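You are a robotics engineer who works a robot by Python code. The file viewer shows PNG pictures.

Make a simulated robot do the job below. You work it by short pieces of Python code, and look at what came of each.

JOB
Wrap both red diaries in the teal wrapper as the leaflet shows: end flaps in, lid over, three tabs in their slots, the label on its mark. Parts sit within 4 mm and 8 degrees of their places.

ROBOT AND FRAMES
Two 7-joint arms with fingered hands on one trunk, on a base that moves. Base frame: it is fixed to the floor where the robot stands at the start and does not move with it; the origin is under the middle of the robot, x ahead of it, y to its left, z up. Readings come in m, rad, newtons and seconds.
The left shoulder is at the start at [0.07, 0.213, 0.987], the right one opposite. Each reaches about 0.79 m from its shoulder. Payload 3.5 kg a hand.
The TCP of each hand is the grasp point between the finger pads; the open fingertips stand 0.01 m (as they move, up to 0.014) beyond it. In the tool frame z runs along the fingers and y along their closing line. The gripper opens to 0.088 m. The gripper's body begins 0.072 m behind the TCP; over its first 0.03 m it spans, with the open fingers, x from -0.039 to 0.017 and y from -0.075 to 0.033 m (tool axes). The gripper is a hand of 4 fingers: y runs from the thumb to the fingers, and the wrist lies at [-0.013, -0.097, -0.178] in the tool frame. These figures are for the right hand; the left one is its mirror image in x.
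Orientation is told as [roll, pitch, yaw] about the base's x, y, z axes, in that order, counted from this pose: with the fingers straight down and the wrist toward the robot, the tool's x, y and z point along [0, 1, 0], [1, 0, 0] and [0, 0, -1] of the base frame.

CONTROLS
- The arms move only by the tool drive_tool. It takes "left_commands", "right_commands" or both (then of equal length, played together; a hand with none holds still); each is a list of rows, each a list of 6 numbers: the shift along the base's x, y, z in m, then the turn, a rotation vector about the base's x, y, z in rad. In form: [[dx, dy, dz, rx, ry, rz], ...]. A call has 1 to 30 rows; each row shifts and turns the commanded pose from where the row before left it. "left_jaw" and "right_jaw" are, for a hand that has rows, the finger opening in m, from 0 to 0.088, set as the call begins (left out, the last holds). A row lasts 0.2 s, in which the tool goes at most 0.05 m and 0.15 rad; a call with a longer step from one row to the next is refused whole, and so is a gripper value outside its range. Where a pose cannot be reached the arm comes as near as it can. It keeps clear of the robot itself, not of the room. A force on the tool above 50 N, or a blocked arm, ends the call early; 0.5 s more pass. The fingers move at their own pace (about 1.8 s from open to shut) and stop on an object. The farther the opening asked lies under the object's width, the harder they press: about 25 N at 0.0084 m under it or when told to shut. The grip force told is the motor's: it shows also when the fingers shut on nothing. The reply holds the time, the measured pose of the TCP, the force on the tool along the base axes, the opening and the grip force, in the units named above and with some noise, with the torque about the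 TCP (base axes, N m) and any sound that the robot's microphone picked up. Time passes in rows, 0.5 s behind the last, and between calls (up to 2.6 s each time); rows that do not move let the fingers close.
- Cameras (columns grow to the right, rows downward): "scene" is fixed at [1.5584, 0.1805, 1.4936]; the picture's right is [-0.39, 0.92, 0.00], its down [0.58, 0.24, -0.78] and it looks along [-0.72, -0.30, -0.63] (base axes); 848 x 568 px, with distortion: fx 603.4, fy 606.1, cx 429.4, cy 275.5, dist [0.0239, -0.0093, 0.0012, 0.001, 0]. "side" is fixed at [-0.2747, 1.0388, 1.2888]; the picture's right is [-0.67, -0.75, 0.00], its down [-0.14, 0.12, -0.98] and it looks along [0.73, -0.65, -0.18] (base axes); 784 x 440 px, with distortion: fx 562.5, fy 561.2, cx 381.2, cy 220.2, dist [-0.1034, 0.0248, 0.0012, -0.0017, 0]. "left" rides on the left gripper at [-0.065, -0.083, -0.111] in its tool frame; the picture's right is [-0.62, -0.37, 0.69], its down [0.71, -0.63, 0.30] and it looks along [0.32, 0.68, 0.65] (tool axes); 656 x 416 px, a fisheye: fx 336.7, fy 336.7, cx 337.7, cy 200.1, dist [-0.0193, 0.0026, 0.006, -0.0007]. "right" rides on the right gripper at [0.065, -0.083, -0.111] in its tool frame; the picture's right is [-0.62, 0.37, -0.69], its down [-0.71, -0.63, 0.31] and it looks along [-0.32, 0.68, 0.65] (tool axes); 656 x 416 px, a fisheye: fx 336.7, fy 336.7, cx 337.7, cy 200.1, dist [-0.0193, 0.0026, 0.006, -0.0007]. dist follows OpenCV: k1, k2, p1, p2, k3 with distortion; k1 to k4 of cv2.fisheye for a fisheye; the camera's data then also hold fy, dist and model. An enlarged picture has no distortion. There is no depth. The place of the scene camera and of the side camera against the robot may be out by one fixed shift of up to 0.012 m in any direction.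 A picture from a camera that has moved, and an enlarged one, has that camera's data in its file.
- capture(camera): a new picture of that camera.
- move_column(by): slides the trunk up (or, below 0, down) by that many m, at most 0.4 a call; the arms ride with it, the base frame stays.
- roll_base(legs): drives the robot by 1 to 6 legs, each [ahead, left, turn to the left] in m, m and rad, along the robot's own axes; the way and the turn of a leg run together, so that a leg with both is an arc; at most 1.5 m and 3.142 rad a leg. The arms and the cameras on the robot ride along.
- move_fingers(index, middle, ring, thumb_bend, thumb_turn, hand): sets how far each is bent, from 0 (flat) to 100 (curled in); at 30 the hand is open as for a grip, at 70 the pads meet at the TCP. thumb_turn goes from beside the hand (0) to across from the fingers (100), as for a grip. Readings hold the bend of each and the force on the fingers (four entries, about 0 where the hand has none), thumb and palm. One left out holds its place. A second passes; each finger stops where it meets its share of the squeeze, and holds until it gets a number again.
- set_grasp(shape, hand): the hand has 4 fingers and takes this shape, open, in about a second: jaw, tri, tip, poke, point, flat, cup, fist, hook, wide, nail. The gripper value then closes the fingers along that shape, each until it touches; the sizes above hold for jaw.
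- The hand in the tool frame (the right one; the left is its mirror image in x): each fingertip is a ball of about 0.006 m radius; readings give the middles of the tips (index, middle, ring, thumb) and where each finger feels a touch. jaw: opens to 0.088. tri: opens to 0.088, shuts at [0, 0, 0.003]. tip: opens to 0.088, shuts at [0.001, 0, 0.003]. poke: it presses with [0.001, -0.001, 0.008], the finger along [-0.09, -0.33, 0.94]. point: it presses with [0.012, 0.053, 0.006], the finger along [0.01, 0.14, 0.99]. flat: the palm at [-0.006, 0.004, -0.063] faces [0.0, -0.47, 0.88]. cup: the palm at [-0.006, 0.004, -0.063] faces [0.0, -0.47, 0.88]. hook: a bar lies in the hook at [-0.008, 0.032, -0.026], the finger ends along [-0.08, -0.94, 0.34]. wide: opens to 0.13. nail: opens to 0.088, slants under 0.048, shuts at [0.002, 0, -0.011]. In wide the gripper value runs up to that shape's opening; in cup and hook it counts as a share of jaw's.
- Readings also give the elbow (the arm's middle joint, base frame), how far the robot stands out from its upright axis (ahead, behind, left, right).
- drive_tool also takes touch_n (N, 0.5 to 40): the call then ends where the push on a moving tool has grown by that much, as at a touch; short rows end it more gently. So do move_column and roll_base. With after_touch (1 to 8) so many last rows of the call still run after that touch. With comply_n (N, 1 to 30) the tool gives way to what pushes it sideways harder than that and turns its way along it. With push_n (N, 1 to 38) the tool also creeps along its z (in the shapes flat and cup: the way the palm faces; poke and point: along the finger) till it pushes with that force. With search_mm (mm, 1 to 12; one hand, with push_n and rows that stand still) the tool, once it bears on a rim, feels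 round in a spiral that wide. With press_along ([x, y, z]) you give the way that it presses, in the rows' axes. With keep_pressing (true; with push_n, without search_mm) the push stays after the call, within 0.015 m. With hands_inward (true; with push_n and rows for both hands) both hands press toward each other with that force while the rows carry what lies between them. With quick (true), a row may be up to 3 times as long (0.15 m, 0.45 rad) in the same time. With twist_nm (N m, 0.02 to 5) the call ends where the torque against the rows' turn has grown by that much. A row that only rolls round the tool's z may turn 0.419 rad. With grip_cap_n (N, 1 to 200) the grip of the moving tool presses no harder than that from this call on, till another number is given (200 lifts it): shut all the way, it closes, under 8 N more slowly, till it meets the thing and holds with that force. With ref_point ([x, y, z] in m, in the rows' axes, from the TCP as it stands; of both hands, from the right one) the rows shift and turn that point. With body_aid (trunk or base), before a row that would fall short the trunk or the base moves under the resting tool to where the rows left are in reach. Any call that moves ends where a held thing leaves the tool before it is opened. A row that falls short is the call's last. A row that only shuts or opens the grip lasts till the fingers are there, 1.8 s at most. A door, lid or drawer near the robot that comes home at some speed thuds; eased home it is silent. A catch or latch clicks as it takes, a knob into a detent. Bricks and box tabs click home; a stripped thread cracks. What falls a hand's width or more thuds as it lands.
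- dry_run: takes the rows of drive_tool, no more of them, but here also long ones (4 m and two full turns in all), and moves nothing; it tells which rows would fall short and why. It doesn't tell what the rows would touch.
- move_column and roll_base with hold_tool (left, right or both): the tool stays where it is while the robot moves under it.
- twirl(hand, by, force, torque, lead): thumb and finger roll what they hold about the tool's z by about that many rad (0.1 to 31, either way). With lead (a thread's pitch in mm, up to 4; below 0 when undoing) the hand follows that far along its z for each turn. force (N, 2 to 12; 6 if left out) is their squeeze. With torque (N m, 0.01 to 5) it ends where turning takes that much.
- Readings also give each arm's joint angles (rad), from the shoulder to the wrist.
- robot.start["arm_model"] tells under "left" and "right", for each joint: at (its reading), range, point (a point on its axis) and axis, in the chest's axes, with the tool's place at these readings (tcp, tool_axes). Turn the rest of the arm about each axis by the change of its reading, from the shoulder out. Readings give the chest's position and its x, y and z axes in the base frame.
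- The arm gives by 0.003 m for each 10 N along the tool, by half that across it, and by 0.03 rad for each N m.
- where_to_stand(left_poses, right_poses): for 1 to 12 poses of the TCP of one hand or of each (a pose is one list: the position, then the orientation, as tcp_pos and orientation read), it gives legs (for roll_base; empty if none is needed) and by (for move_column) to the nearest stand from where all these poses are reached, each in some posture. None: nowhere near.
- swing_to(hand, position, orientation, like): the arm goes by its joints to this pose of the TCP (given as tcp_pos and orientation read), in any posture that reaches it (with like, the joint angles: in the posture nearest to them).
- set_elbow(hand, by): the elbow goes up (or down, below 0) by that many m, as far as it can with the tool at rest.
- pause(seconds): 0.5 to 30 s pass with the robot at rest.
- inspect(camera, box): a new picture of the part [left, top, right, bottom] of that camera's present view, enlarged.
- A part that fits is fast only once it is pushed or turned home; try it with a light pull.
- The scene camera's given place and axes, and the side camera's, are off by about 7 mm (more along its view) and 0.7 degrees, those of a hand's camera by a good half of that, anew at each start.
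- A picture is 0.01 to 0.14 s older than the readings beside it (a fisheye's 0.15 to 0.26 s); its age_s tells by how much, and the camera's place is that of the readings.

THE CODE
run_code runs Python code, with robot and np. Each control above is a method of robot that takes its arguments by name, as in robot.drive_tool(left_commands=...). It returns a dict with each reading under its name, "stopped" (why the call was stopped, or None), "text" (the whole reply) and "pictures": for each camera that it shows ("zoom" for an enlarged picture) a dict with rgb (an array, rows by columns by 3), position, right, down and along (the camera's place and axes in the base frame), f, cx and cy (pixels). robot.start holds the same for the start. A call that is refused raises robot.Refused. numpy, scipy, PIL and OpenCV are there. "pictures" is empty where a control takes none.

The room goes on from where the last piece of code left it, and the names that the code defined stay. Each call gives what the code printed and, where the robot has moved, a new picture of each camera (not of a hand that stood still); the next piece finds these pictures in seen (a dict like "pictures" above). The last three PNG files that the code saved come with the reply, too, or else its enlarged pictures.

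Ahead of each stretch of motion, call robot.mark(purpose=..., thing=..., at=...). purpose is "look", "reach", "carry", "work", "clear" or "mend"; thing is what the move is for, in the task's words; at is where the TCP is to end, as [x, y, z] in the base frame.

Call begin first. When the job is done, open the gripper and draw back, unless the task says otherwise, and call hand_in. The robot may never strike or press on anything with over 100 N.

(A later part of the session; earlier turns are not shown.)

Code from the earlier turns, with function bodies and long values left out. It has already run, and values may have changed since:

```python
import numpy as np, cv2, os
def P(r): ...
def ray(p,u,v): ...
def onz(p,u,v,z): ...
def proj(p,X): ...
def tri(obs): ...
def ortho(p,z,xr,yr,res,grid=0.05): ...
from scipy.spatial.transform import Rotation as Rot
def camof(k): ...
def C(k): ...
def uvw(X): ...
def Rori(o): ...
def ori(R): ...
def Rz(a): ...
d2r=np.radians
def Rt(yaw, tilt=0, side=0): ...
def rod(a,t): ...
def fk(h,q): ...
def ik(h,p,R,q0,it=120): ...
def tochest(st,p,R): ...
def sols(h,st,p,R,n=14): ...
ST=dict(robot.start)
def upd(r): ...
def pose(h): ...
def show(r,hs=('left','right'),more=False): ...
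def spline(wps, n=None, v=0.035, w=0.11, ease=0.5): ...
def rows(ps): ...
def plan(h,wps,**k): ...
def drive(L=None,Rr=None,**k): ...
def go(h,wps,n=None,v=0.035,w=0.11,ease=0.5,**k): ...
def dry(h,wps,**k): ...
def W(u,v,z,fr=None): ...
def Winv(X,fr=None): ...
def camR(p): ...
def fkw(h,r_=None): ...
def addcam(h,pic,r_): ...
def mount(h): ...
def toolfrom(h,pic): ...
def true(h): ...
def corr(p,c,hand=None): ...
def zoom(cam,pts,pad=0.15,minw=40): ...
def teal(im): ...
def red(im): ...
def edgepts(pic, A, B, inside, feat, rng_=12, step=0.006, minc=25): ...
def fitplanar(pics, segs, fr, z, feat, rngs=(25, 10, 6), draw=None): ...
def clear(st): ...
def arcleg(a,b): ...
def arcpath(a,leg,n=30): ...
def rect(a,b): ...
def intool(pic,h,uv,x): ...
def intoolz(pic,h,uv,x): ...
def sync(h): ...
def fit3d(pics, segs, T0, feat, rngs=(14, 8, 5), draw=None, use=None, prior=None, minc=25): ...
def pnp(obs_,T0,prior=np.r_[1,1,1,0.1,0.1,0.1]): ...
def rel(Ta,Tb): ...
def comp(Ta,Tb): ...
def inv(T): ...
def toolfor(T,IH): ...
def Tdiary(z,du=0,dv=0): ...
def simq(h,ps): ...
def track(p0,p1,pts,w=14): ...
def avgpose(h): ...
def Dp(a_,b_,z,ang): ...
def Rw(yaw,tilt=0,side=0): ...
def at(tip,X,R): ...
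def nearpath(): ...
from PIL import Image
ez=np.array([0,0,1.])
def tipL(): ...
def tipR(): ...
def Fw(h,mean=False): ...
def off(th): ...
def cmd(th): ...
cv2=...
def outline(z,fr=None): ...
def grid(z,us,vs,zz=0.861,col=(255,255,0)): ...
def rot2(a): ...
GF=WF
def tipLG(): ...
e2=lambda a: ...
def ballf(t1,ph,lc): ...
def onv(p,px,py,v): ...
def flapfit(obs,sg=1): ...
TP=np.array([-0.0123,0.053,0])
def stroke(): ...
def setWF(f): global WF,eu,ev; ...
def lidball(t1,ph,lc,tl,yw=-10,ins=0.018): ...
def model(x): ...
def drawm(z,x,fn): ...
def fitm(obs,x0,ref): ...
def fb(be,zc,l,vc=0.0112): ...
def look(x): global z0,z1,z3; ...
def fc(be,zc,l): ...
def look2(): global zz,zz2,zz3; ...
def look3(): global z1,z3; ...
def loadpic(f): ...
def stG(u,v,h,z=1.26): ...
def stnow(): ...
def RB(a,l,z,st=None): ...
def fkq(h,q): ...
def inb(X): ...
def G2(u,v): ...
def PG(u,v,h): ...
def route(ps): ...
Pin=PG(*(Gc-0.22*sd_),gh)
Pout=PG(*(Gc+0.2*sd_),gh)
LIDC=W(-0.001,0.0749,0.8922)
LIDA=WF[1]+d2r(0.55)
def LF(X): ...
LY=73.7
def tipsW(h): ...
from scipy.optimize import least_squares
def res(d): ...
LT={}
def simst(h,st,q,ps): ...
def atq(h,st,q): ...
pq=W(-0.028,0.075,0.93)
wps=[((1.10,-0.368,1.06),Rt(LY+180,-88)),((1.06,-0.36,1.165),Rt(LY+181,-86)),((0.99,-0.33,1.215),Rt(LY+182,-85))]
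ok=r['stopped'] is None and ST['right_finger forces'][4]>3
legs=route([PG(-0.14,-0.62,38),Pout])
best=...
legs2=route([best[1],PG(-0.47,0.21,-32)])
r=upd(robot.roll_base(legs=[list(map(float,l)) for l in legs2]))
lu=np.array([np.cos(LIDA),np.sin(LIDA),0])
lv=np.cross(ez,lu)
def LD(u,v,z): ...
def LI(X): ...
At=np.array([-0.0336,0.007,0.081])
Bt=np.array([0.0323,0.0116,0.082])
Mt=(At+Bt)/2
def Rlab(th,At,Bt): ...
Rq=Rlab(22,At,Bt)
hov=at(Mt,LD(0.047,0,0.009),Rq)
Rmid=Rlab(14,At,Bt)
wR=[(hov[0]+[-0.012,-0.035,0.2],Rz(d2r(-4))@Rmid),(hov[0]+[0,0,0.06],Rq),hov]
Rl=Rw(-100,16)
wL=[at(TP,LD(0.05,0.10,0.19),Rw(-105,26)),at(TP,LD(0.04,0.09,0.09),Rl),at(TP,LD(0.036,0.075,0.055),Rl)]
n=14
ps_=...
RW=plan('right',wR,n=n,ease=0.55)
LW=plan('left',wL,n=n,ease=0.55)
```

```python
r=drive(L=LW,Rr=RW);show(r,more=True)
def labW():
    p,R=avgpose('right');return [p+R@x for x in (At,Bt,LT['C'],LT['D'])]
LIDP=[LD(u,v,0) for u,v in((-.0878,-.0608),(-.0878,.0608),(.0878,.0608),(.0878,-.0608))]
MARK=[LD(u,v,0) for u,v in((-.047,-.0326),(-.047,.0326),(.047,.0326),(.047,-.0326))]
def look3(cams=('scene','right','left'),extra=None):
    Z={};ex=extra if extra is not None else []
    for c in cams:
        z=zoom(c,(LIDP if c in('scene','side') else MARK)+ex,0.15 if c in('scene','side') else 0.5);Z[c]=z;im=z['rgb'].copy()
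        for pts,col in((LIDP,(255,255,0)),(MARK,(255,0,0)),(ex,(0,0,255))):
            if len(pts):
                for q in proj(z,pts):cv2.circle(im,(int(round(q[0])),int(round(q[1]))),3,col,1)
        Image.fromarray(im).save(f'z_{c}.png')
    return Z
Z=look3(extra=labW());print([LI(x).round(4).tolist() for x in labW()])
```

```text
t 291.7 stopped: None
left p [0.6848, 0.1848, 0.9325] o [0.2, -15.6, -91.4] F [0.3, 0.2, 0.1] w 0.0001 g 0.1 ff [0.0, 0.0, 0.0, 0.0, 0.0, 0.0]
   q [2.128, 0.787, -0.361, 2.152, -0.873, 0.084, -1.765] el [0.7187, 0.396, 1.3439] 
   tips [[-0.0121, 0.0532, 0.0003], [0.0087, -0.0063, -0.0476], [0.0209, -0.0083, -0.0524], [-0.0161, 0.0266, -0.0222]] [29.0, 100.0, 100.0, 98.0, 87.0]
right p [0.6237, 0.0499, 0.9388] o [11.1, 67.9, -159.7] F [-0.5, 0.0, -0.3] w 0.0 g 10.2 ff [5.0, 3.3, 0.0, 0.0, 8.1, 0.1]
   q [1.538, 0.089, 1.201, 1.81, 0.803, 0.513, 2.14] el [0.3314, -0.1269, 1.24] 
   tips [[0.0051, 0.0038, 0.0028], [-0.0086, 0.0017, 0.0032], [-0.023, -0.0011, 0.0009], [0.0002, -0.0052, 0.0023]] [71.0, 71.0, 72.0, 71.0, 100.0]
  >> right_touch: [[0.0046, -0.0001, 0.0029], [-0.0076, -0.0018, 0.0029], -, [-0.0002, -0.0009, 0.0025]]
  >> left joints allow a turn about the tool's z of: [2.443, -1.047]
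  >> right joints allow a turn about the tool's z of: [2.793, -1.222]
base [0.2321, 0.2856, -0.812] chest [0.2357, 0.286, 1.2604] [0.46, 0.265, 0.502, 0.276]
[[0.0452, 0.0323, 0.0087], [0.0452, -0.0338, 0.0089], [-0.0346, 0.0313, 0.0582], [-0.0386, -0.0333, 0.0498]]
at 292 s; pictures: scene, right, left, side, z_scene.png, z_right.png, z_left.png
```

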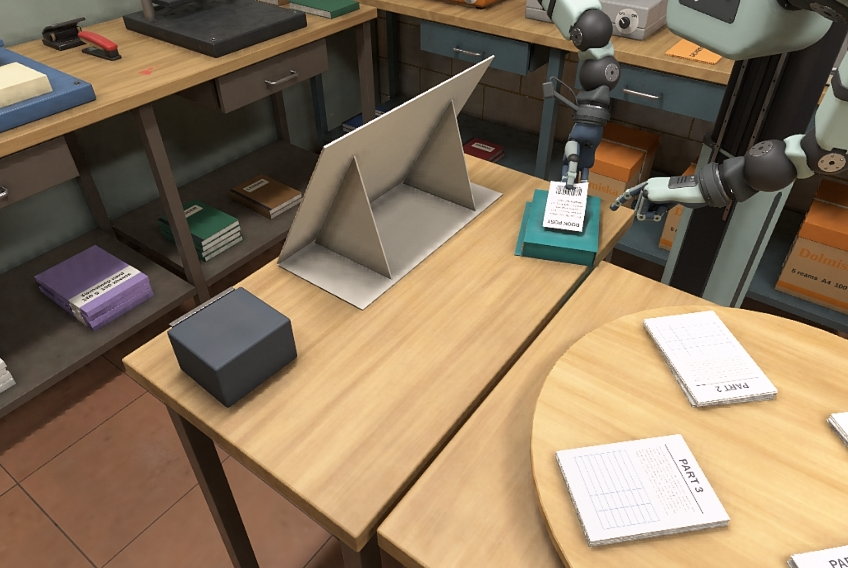

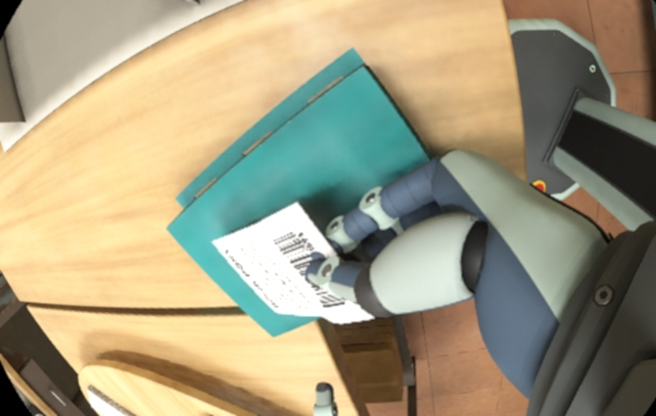

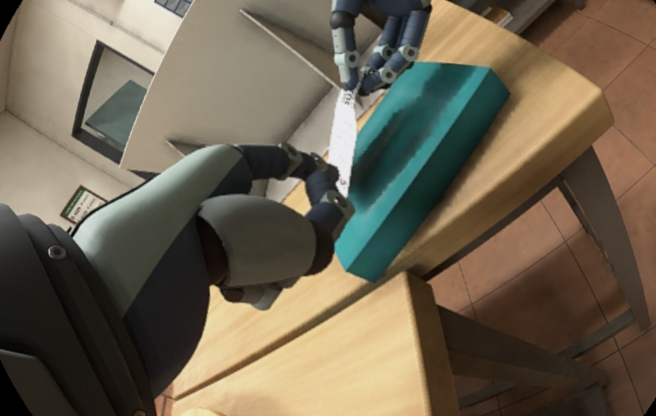

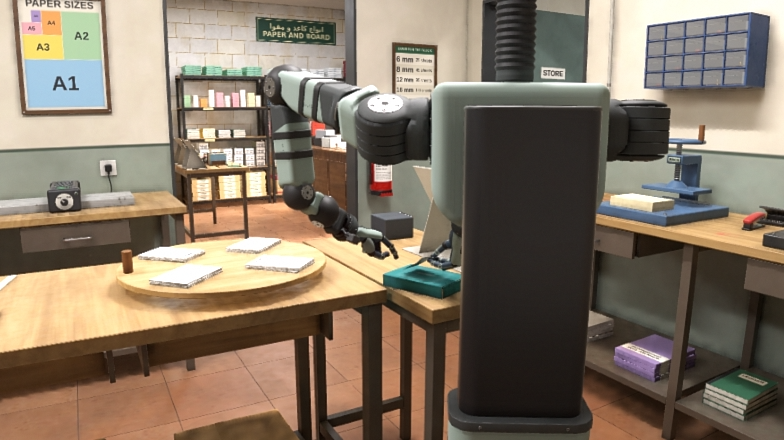

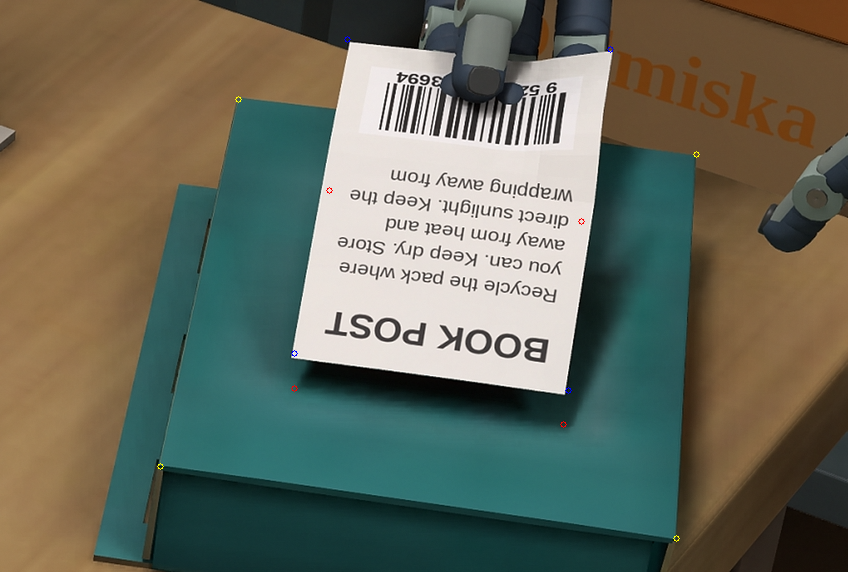

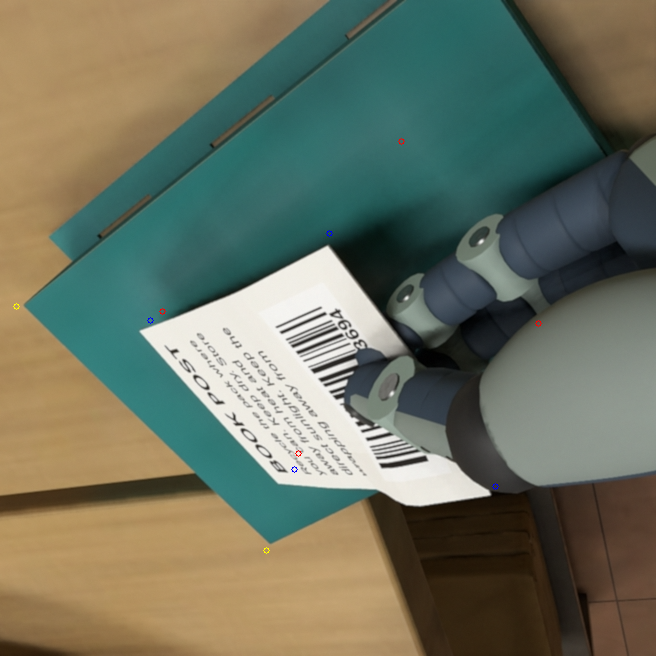

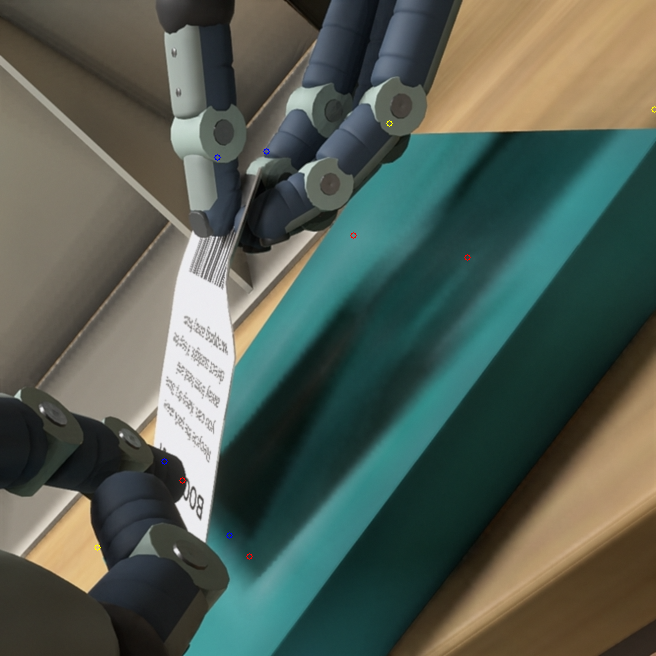

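```python
zr2=zoom('right',LIDP[:1]+LIDP[2:],0.2);im=zr2['rgb'].copy()
for q in proj(zr2,LIDP):cv2.circle(im,(int(round(q[0])),int(round(q[1]))),3,(255,255,0),1)
print(proj(zr2,LIDP).round(1))
Image.fromarray(im).save('a.png')
zd=zoom('side',LIDP+labW(),0.1);im=zd['rgb'].copy()
for pts,col in((LIDP,(255,255,0)),(labW(),(255,0,0))):
    for q in proj(zd,pts):cv2.circle(im,(int(round(q[0])),int(round(q[1]))),3,col,1)
print(proj(zd,LIDP).round(1),proj(zd,labW()).round(1))
Image.fromarray(im).save('b.png')
```

```text
[[524.5  98.3]
 [720.4 391.6]
 [371.7 561.3]
 [180.6 374.6]]
[[753.5 265. ]
 [530.8 362. ]
 [ 38.  252.1]
 [275.2 169. ]] [[208.3 228.1]
 [335.5 181.6]
 [434.  108.1]
 [566.5  95.1]]
at 292 s; pictures: a.png, b.png
```

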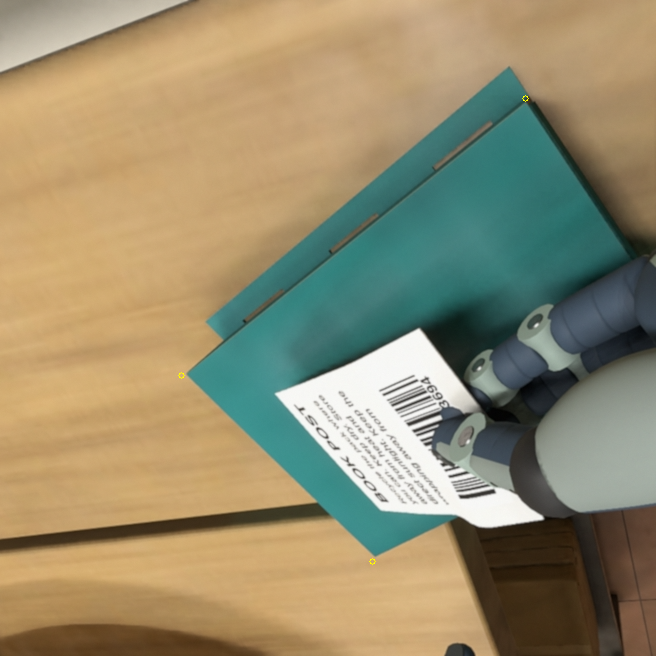

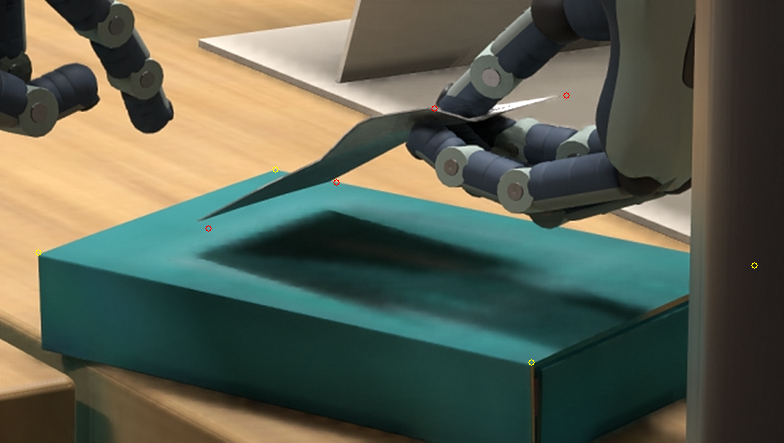

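```python
def tie(z,Xs,uvs,wrot=3e2,wt=3e2):
    def mk(x):
        q=dict(z);A=Rot.from_rotvec(x[3:]).as_matrix()@camR(z);q['position']=np.array(z['position'])+x[:3];q['right'],q['down'],q['along']=A.T;return q
    s_=least_squares(lambda x:np.r_[(proj(mk(x),Xs)-np.array(uvs,float)).ravel(),x[:3]*wt,x[3:]*wrot*0.4],np.zeros(6),x_scale=1e-3)
    print('tie',s_.x.round(4),s_.fun[:-6].round(1));return mk(s_.x)
zr3=tie(zr2,[LIDP[0],LIDP[3],LIDP[2]],[(526,102),(187,371),(374,556)])
zd3=tie(zd,[LIDP[1],LIDP[2],LIDP[3]],[(531,363),(39,255),(277,171)],wrot=3e3)
zs=Z['scene']
O={'A':[(zs,565,394),(zr3,381,511),(zd3,198,221)],'B':[(zs,291,358),(zr3,275,393),(zd3,326,177)],'D':[(zs,350,42),(zr3,419,328),(zd3,558,96)]}
LW_={}
for k,o in O.items():
    for sel in ((0,1),(0,2),(0,1,2)):
        X,e=tri([o[i] for i in sel]);print(k,sel,LI(X).round(4),e)
    LW_[k]=X
print(np.linalg.norm(LW_['A']-LW_['B']),np.linalg.norm(LW_['D']-LW_['B']))
```

```text
tie [-0.0008 -0.0011  0.0033 -0.0002 -0.0033  0.0029] [ 0.1 -0.2  0.   0.3 -0.1 -0. ]
tie [-0.001   0.0009  0.0007  0.     -0.0004  0.0002] [ 0.5  0.8  0.2 -0.9 -0.8 -0. ]
A (0, 1) [0.0528 0.0324 0.013 ] [0.001, 0.001]
A (0, 2) [0.05   0.0316 0.0106] [0.0, 0.0]
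A (0, 1, 2) [0.0513 0.0321 0.0119] [0.0007, 0.0023, 0.0019]
B (0, 1) [ 0.0513 -0.0339  0.0114] [0.0004, 0.0004]
B (0, 2) [ 0.0496 -0.0343  0.0102] [0.0, 0.0]
B (0, 1, 2) [ 0.0504 -0.034   0.0108] [0.0002, 0.0011, 0.001]
D (0, 1) [-0.036  -0.032   0.0507] [0.0004, 0.0004]
D (0, 2) [-0.0361 -0.0323  0.0503] [0.0002, 0.0002]
D (0, 1, 2) [-0.0361 -0.032   0.0504] [0.0004, 0.0004, 0.0003]
0.06616442683657715 0.09512120764987014
at 292 s; pictures: none, as the robot has not moved
```

```python
def onv(z,px,v):
    o,d=ray(z,*px);t=(v-LI(o)[1])/(d@lv);return LI(o+t*d)
print('knuckles',onv(zd3,(545,228),0.009).round(4),onv(zd3,(515,213),0.023).round(4),onv(zd3,(672,196),0.02).round(4))
kn=onv(zd3,(545,228),0.009)[2];dz=-min(0.0138,kn-0.008);print(dz)
du=-0.0023+(dz+0.0108)*0.46
d=du*lu+0.0011*lv
RW=[list(d*f+ez*dz*g)+[0,0,0] for f,g in zip((0.25,0.3,0.15,0.1,0.1,0.1),(0.1,0.2,0.25,0.22,0.15,0.08))]
pl,_=avgpose('left');ST['left_tcp_pos']=pl.tolist()
LW=plan('left',[at(TP,LD(0.037,0.03,0.042),Rl),at(TP,LD(0.037,0.0,0.024),Rl)],n=6,ease=0.55)
r=drive(L=LW,Rr=RW);show(r)
print('left tip',LI(tipL()).round(4))
Z=look3(('scene','right','side'),extra=[tipL()])
```

```text
knuckles [-0.0585  0.009   0.0225] [-0.0571  0.023   0.0298] [-0.1072  0.02    0.0428]
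-0.0138
t 293.5 stopped: None
left p [0.699, 0.11, 0.9023] o [-0.2, -16.6, -91.3] F [1.2, 0.3, 0.9] w 0.0001 g 0.1 ff [0.1, 0.0, 0.1, 0.0, 0.0, 0.1]
right p [0.6196, 0.051, 0.9252] o [11.1, 67.9, -159.7] F [0.7, 0.0, -0.1] w 0.0 g 9.8 ff [4.9, 3.2, 0.0, 0.0, 8.1, 0.0]
  >> right_touch: [[0.0047, 0.0002, 0.0016], [-0.0079, -0.0022, 0.0034], -, [0.0007, -0.0013, 0.0028]]
  >> left joints allow a turn about the tool's z of: [2.618, -1.047]
  >> right joints allow a turn about the tool's z of: [2.967, -1.222]
left tip [-0.6027  0.1193  0.025 ]
at 293 s; pictures: scene, right, left, side, z_scene.png, z_right.png, z_side.png
```

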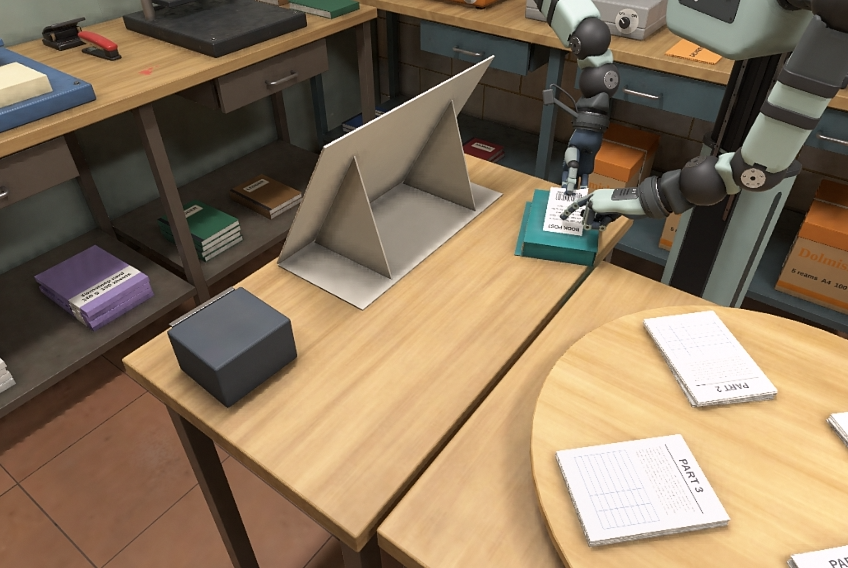

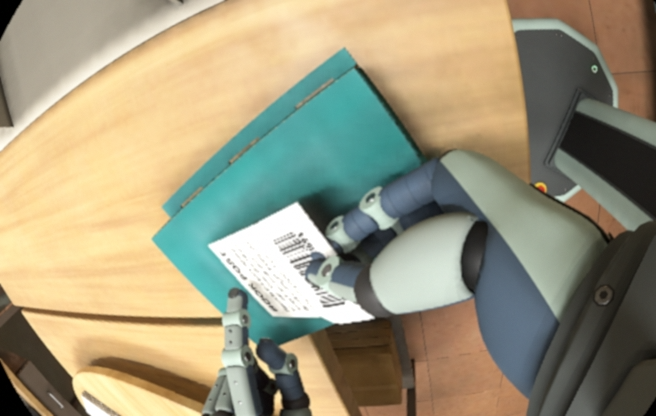

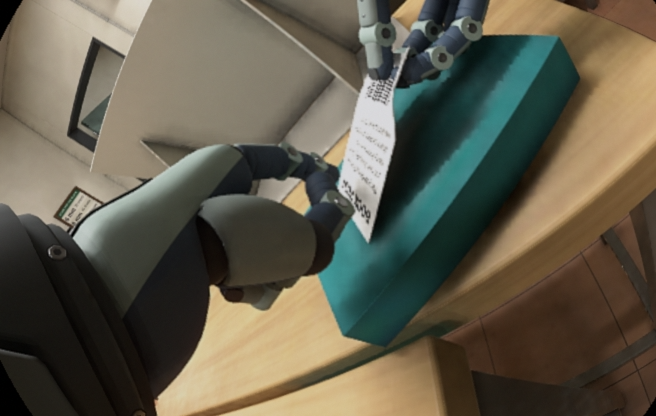

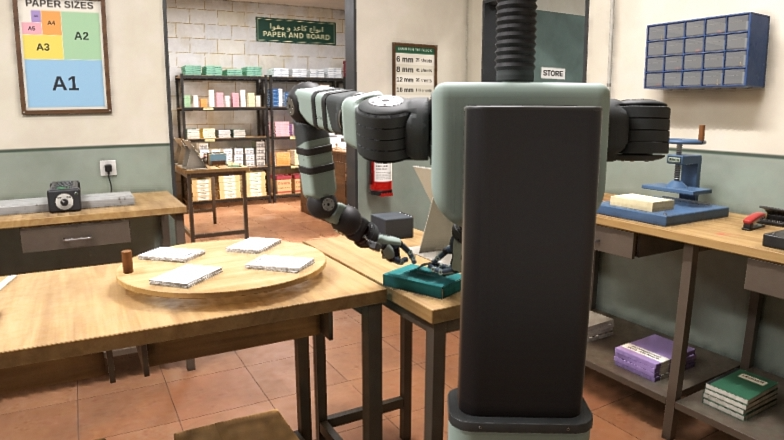

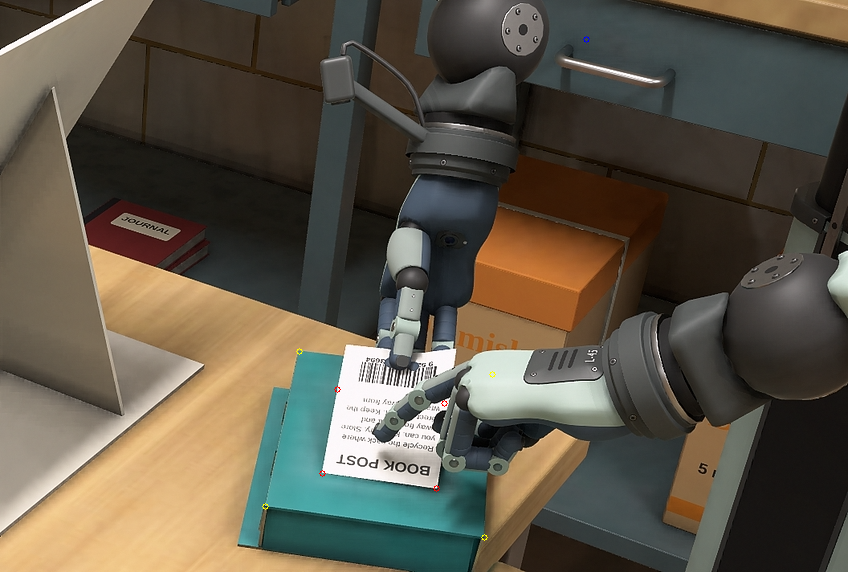

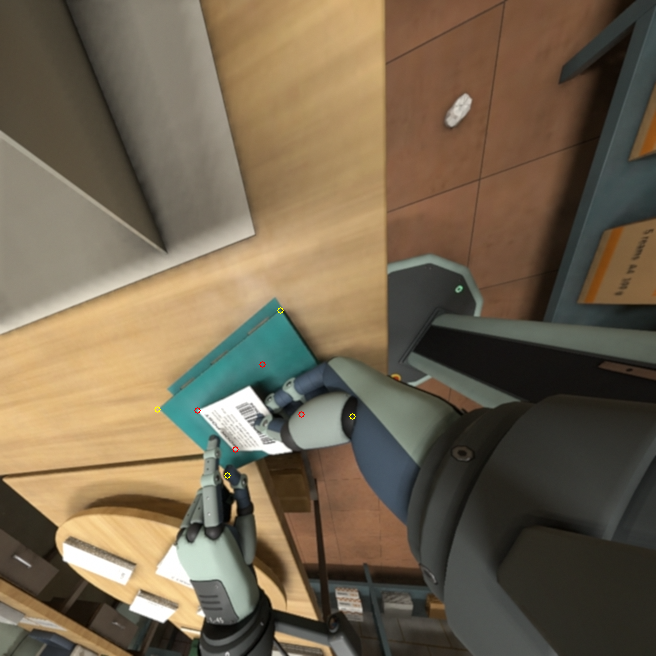

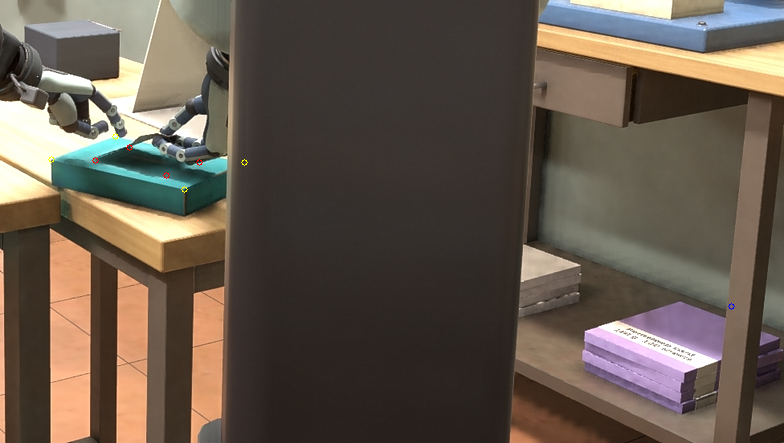

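```python
def tipw():
    p,R=avgpose('left');return p+R@np.array(TP)
print(LI(tipw()).round(4))
Z=look3(('scene','right','side'),extra=[tipw()])
```

```text
[ 0.0359 -0.0001  0.0253]
at 293 s; pictures: z_scene.png, z_right.png, z_side.png
```

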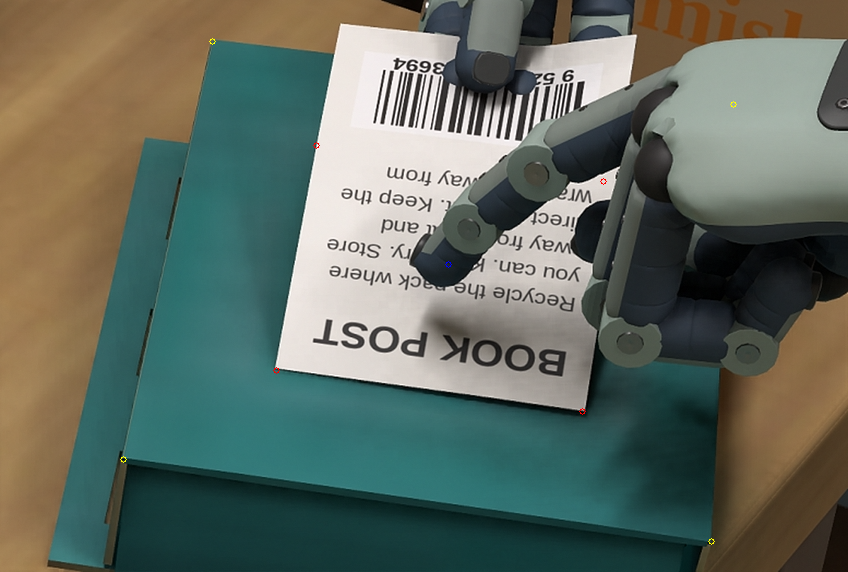

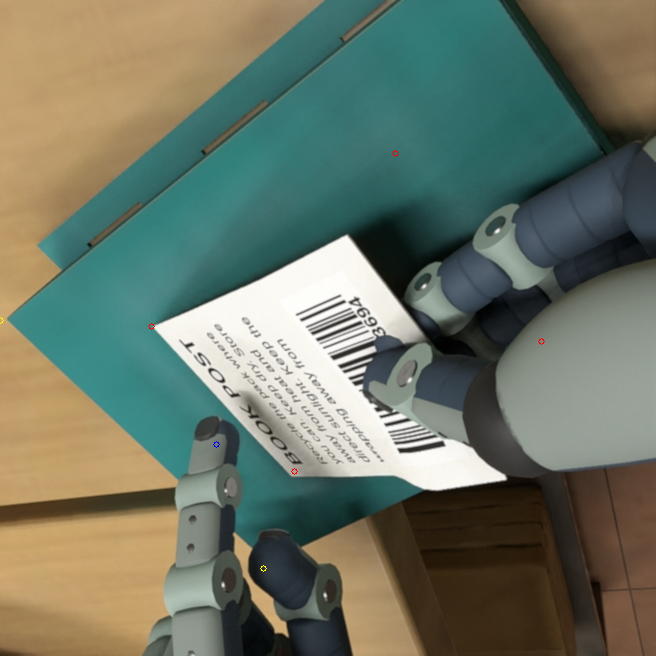

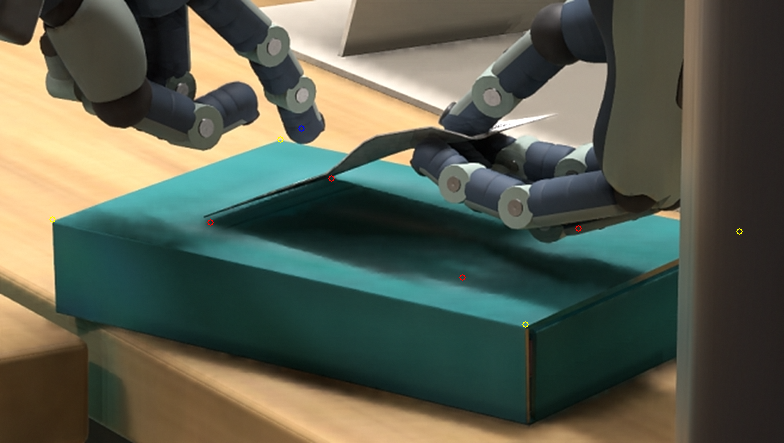

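```python
Rl=Rw(-100,8)
robot.mark(purpose='work',thing='label',at=at(TP,LD(0.036,0,0.007),Rl)[0].tolist())
pl,_=avgpose('left');ST['left_tcp_pos']=pl.tolist()
a1=at(TP,LD(0.036,0.0,0.015),Rl)
LW=plan('left',[a1],n=2,ease=1.0)+[[0,0,-0.003,0,0,0]]*2+[[0,0,-0.002,0,0,0]]*4
print(np.round(LW,4))
r=drive(L=LW,touch_n=2.5);show(r)
print(LI(tipw()).round(4),ST['left_fingertips'][0],ST.get('left_touch'))
Z=look3(('scene','right','side'),extra=[tipw()])
```

```text
[[ 0.0001  0.0009 -0.0014  0.0746 -0.0037 -0.0001]
 [ 0.0001  0.0009 -0.0014  0.0746 -0.0037 -0.0001]
 [ 0.      0.     -0.003   0.      0.      0.    ]
 [ 0.      0.     -0.003   0.      0.      0.    ]
 [ 0.      0.     -0.002   0.      0.      0.    ]
 [ 0.      0.     -0.002   0.      0.      0.    ]
 [ 0.      0.     -0.002   0.      0.      0.    ]
 [ 0.      0.     -0.002   0.      0.      0.    ]]
t 295.5 stopped: stopped in row 8 (left hand): the force on the tool changed by as much as was asked; the commanded pose now lies on the row's line, as far along as the tool got
left p [0.7002, 0.1102, 0.8906] o [0.3, -7.6, -91.4] F [-1.2, -0.5, 1.6] w 0.0001 g 0.0 ff [1.2, 0.0, 0.1, 0.0, 0.0, 0.0]
right p [0.6193, 0.0505, 0.9254] o [11.1, 67.9, -159.9] F [0.2, -0.5, -0.1] w 0.0 g 10.2 ff [4.6, 3.5, 0.0, 0.1, 7.7, 0.0]
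  >> left_touch: [[-0.0123, 0.0524, 0.0048], -, -, -]
  >> right_touch: [[0.0051, 0.0005, 0.0034], [-0.0089, -0.0004, 0.0029], -, [-0.0002, -0.0015, 0.0022]]
  >> left joints allow a turn about the tool's z of: [2.793, -0.873]
  >> stopped in row 8 (left hand): the force on the tool changed by as much as was asked; the commanded pose now lies on the row's line, as far along as the tool got
[ 0.0374 -0.0015  0.0061] [-0.0111, 0.0529, 0.0001] [[-0.0123, 0.0524, 0.0048], None, None, None]
at 296 s; pictures: scene, left, side, z_scene.png, z_right.png, z_side.png
```

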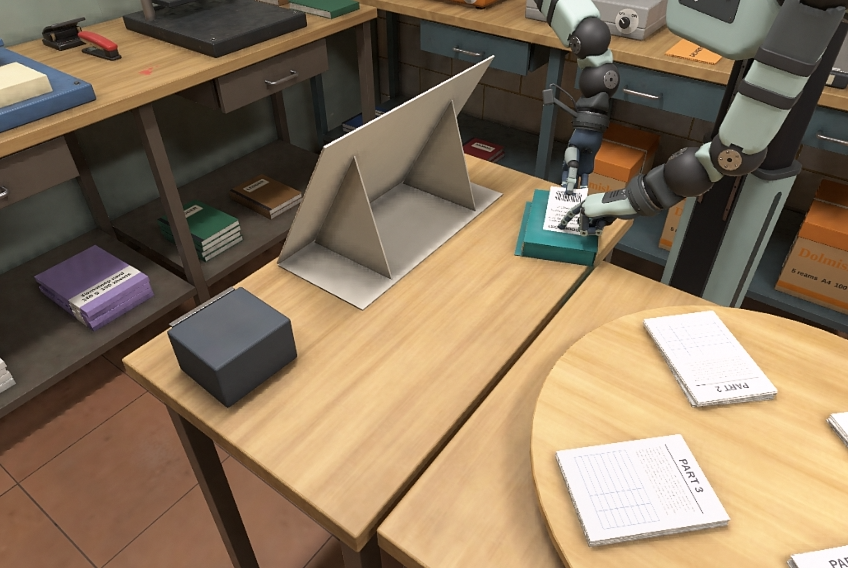

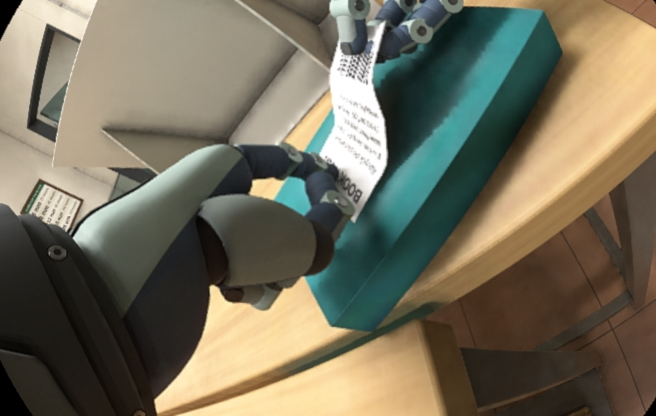

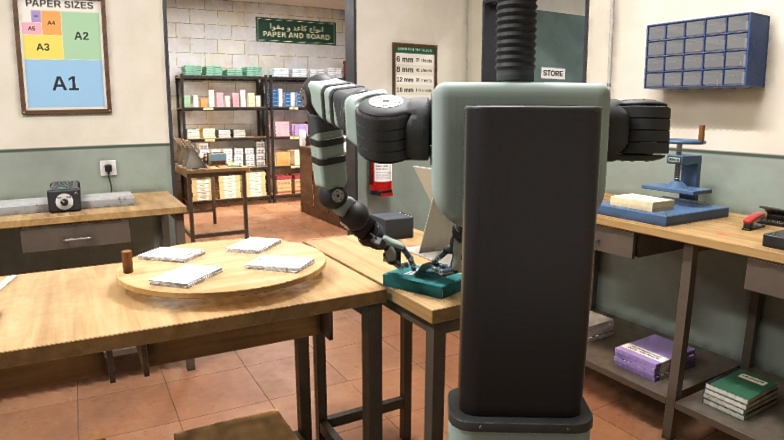

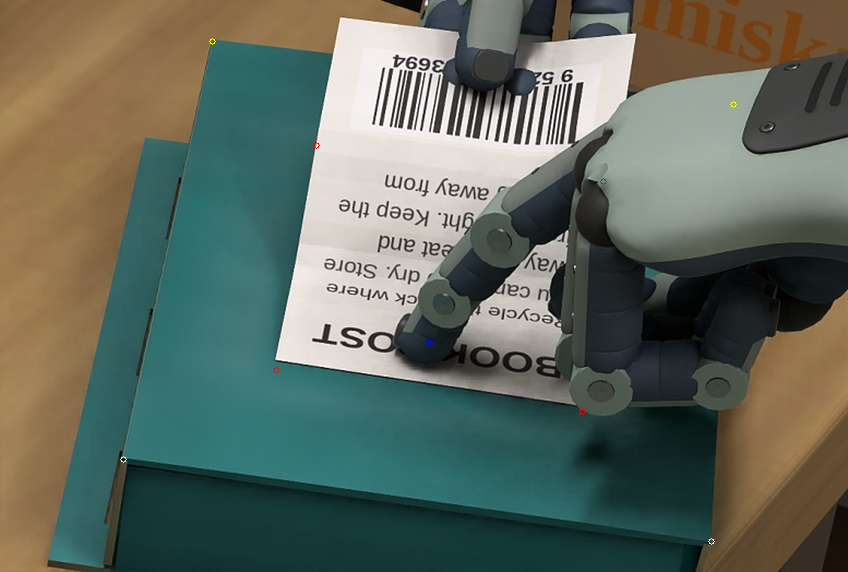

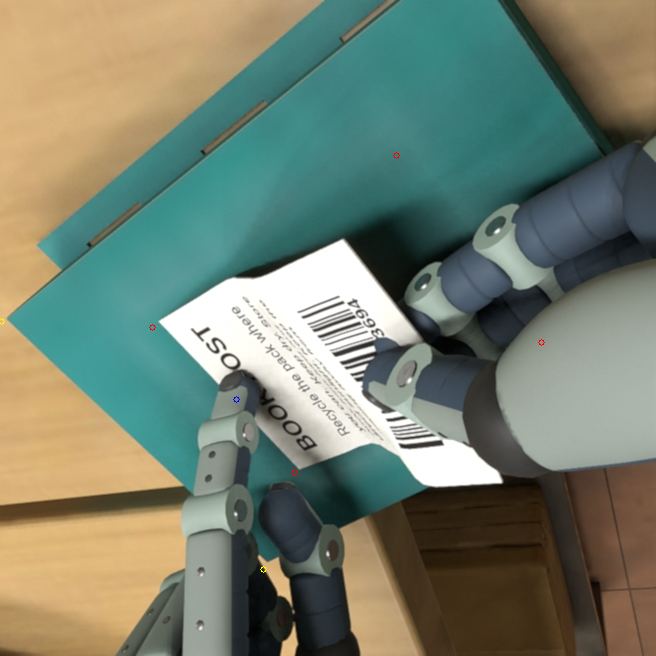

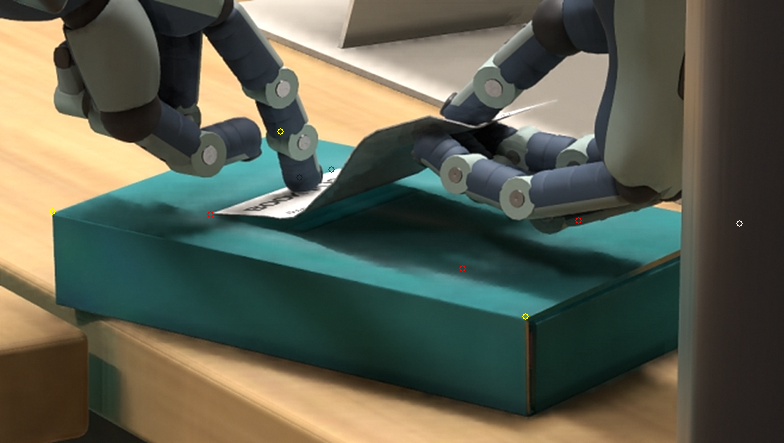

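```python
zsB=zoom('scene',[MARK[3],MARK[2],LIDP[3],LIDP[2]],0.15);Image.fromarray(zsB['rgb']).save('a.png')
zrB=zoom('right',LIDP[:1]+LIDP[2:],0.2);Image.fromarray(zrB['rgb']).save('b.png')
zdB=zoom('side',[MARK[3],MARK[2],LIDP[3],LIDP[2],LIDP[1]],0.1);Image.fromarray(zdB['rgb']).save('c.png')
for z in (zsB,zrB,zdB):print(proj(z,LIDP).round(1).tolist(),proj(z,MARK).round(1).tolist())
```

```text
[[168.1, -231.6], [822.4, -151.9], [794.6, 396.5], [55.8, 294.1]] [[297.8, -101.3], [658.2, -56.1], [632.6, 233.7], [248.0, 182.1]]
[[525.6, 100.1], [722.9, 390.7], [381.2, 551.1], [189.8, 370.6]] [[477.7, 249.3], [584.0, 385.6], [403.8, 480.7], [299.7, 374.7]]
[[1021.2, 224.3], [725.7, 353.0], [72.1, 207.3], [386.7, 97.0]] [[798.9, 220.3], [637.7, 286.7], [290.6, 211.2], [457.2, 150.1]]
at 296 s; pictures: a.png, b.png, c.png
```

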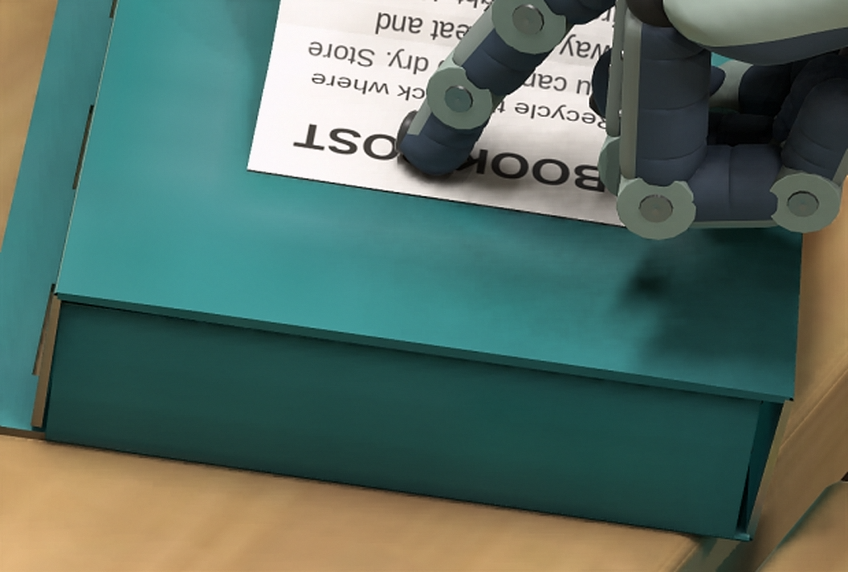

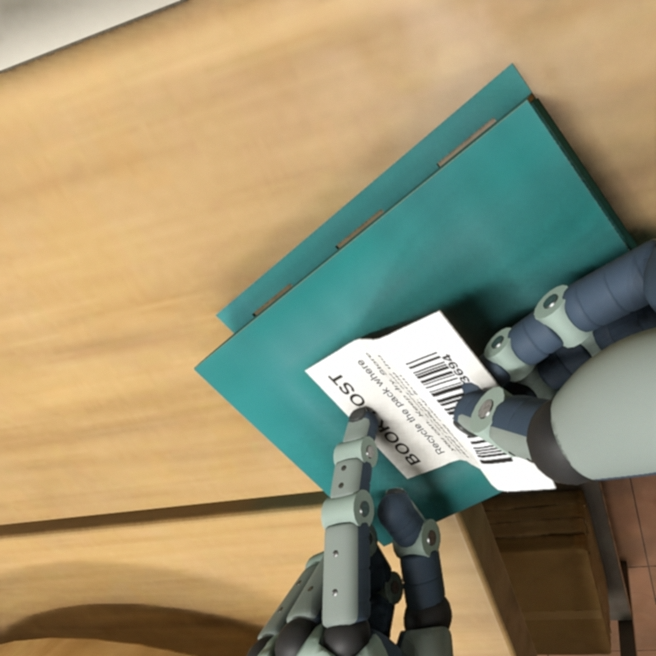

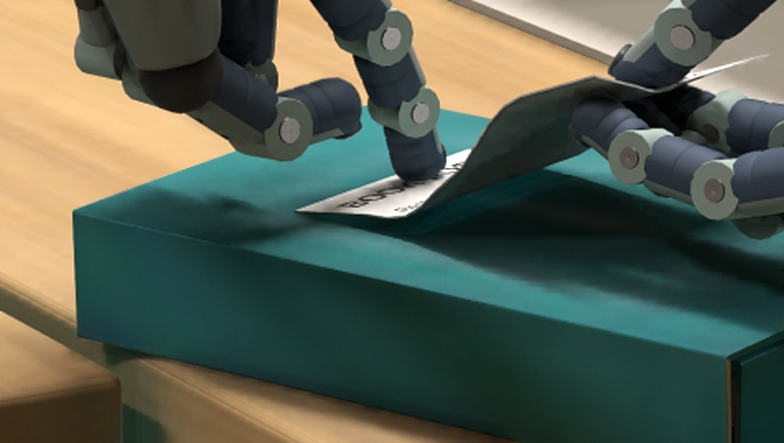

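```python
zsT=tie(zsB,[LIDP[3],LIDP[2]],[(56,294),(794,398)],wrot=3e3)
zrT=tie(zrB,[LIDP[0],LIDP[3],LIDP[2]],[(529,100),(194.5,368),(384,545)])
zdT=tie(zdB,[LIDP[1],LIDP[2]],[(726,356),(73,210)],wrot=3e3)
X,e=tri([(zsT,247,169.5),(zrT,305,370)]);print('B',LI(X).round(4),e)
X,e=tri([(zdT,295,210),(zrT,409,477)]);print('A',LI(X).round(4),e)
for zz in (0,0.001,0.002):
    print(zz,'scene B',LI(onz(zsT,247,169.5,0.8922+zz)).round(4),'edge',LI(onz(zsT,615,223,0.8922+zz)).round(4),'right B',LI(onz(zrT,305,370,0.8922+zz)).round(4),'A',LI(onz(zrT,409,477,0.8922+zz)).round(4))
```

```text
tie [0.0004 0.0001 0.0004 0.0003 0.0001 0.0002] [-0.2  0.7  0.2 -0.7]
tie [ 0.0006 -0.0016  0.0019  0.0072 -0.0007  0.0019] [-0.2 -0.   0.1 -0.5  0.1  0.6]
tie [-0.0004  0.0004  0.0008 -0.     -0.      0.0001] [ 0.2 -0.1 -0.2  0.1]
B [ 0.0449 -0.033   0.0012] [0.0001, 0.0001]
A [0.0456 0.0329 0.0012] [0.0002, 0.0002]
0 scene B [ 0.0432 -0.0331  0.    ] edge [0.0444 0.0296 0.    ] right B [ 0.046  -0.0328  0.    ] A [0.0464 0.0335 0.    ]
0.001 scene B [ 0.0446 -0.0331  0.001 ] edge [0.0459 0.0295 0.001 ] right B [ 0.0451 -0.033   0.001 ] A [0.0455 0.0329 0.001 ]
0.002 scene B [ 0.0461 -0.0331  0.002 ] edge [0.0473 0.0294 0.002 ] right B [ 0.0442 -0.0331  0.002 ] A [0.0446 0.0323 0.002 ]
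at 296 s; pictures: none, as the robot has not moved
```

```python
pr,Rr_=avgpose('right')
robot.mark(purpose='clear',thing='label',at=(pr-0.085*lu+0.07*ez).tolist())
RW=[[0,0,0.001,0,0,0],[0,0,0.0015,0,0,0],[0,0,0.001,0,0,0]]+[list(-a*lu+b*ez)+[0,0,0] for a,b in((0.002,0.0005),(0.005,0.0005),(0.008,0.0),(0.011,0.0),(0.014,0.002),(0.015,0.008),(0.014,0.017),(0.01,0.022),(0.006,0.016))]
r=drive(Rr=RW,right_jaw=0.011);show(r)
Z=look3(('scene','right','side'))
```

```text
t 298.5 stopped: None
left p [0.7027, 0.1109, 0.8902] o [0.2, -7.6, -91.4] F [-0.8, 0.1, 0.5] w 0.0807 g 0.0 ff [0.0, 0.0, 0.0, 0.0, 0.0, 0.0]
right p [0.5367, 0.036, 0.9936] o [11.1, 68.0, -160.0] F [0.4, 0.0, 0.4] w 0.0108 g 0.0 ff [0.5, 0.0, 0.0, 0.1, 0.0, 0.0]
  >> right_touch: [[0.0051, 0.0068, 0.0048], -, -, -]
  >> right joints allow a turn about the tool's z of: [2.443, -0.698]
at 299 s; pictures: scene, right, left, side, z_scene.png, z_right.png, z_side.png
```

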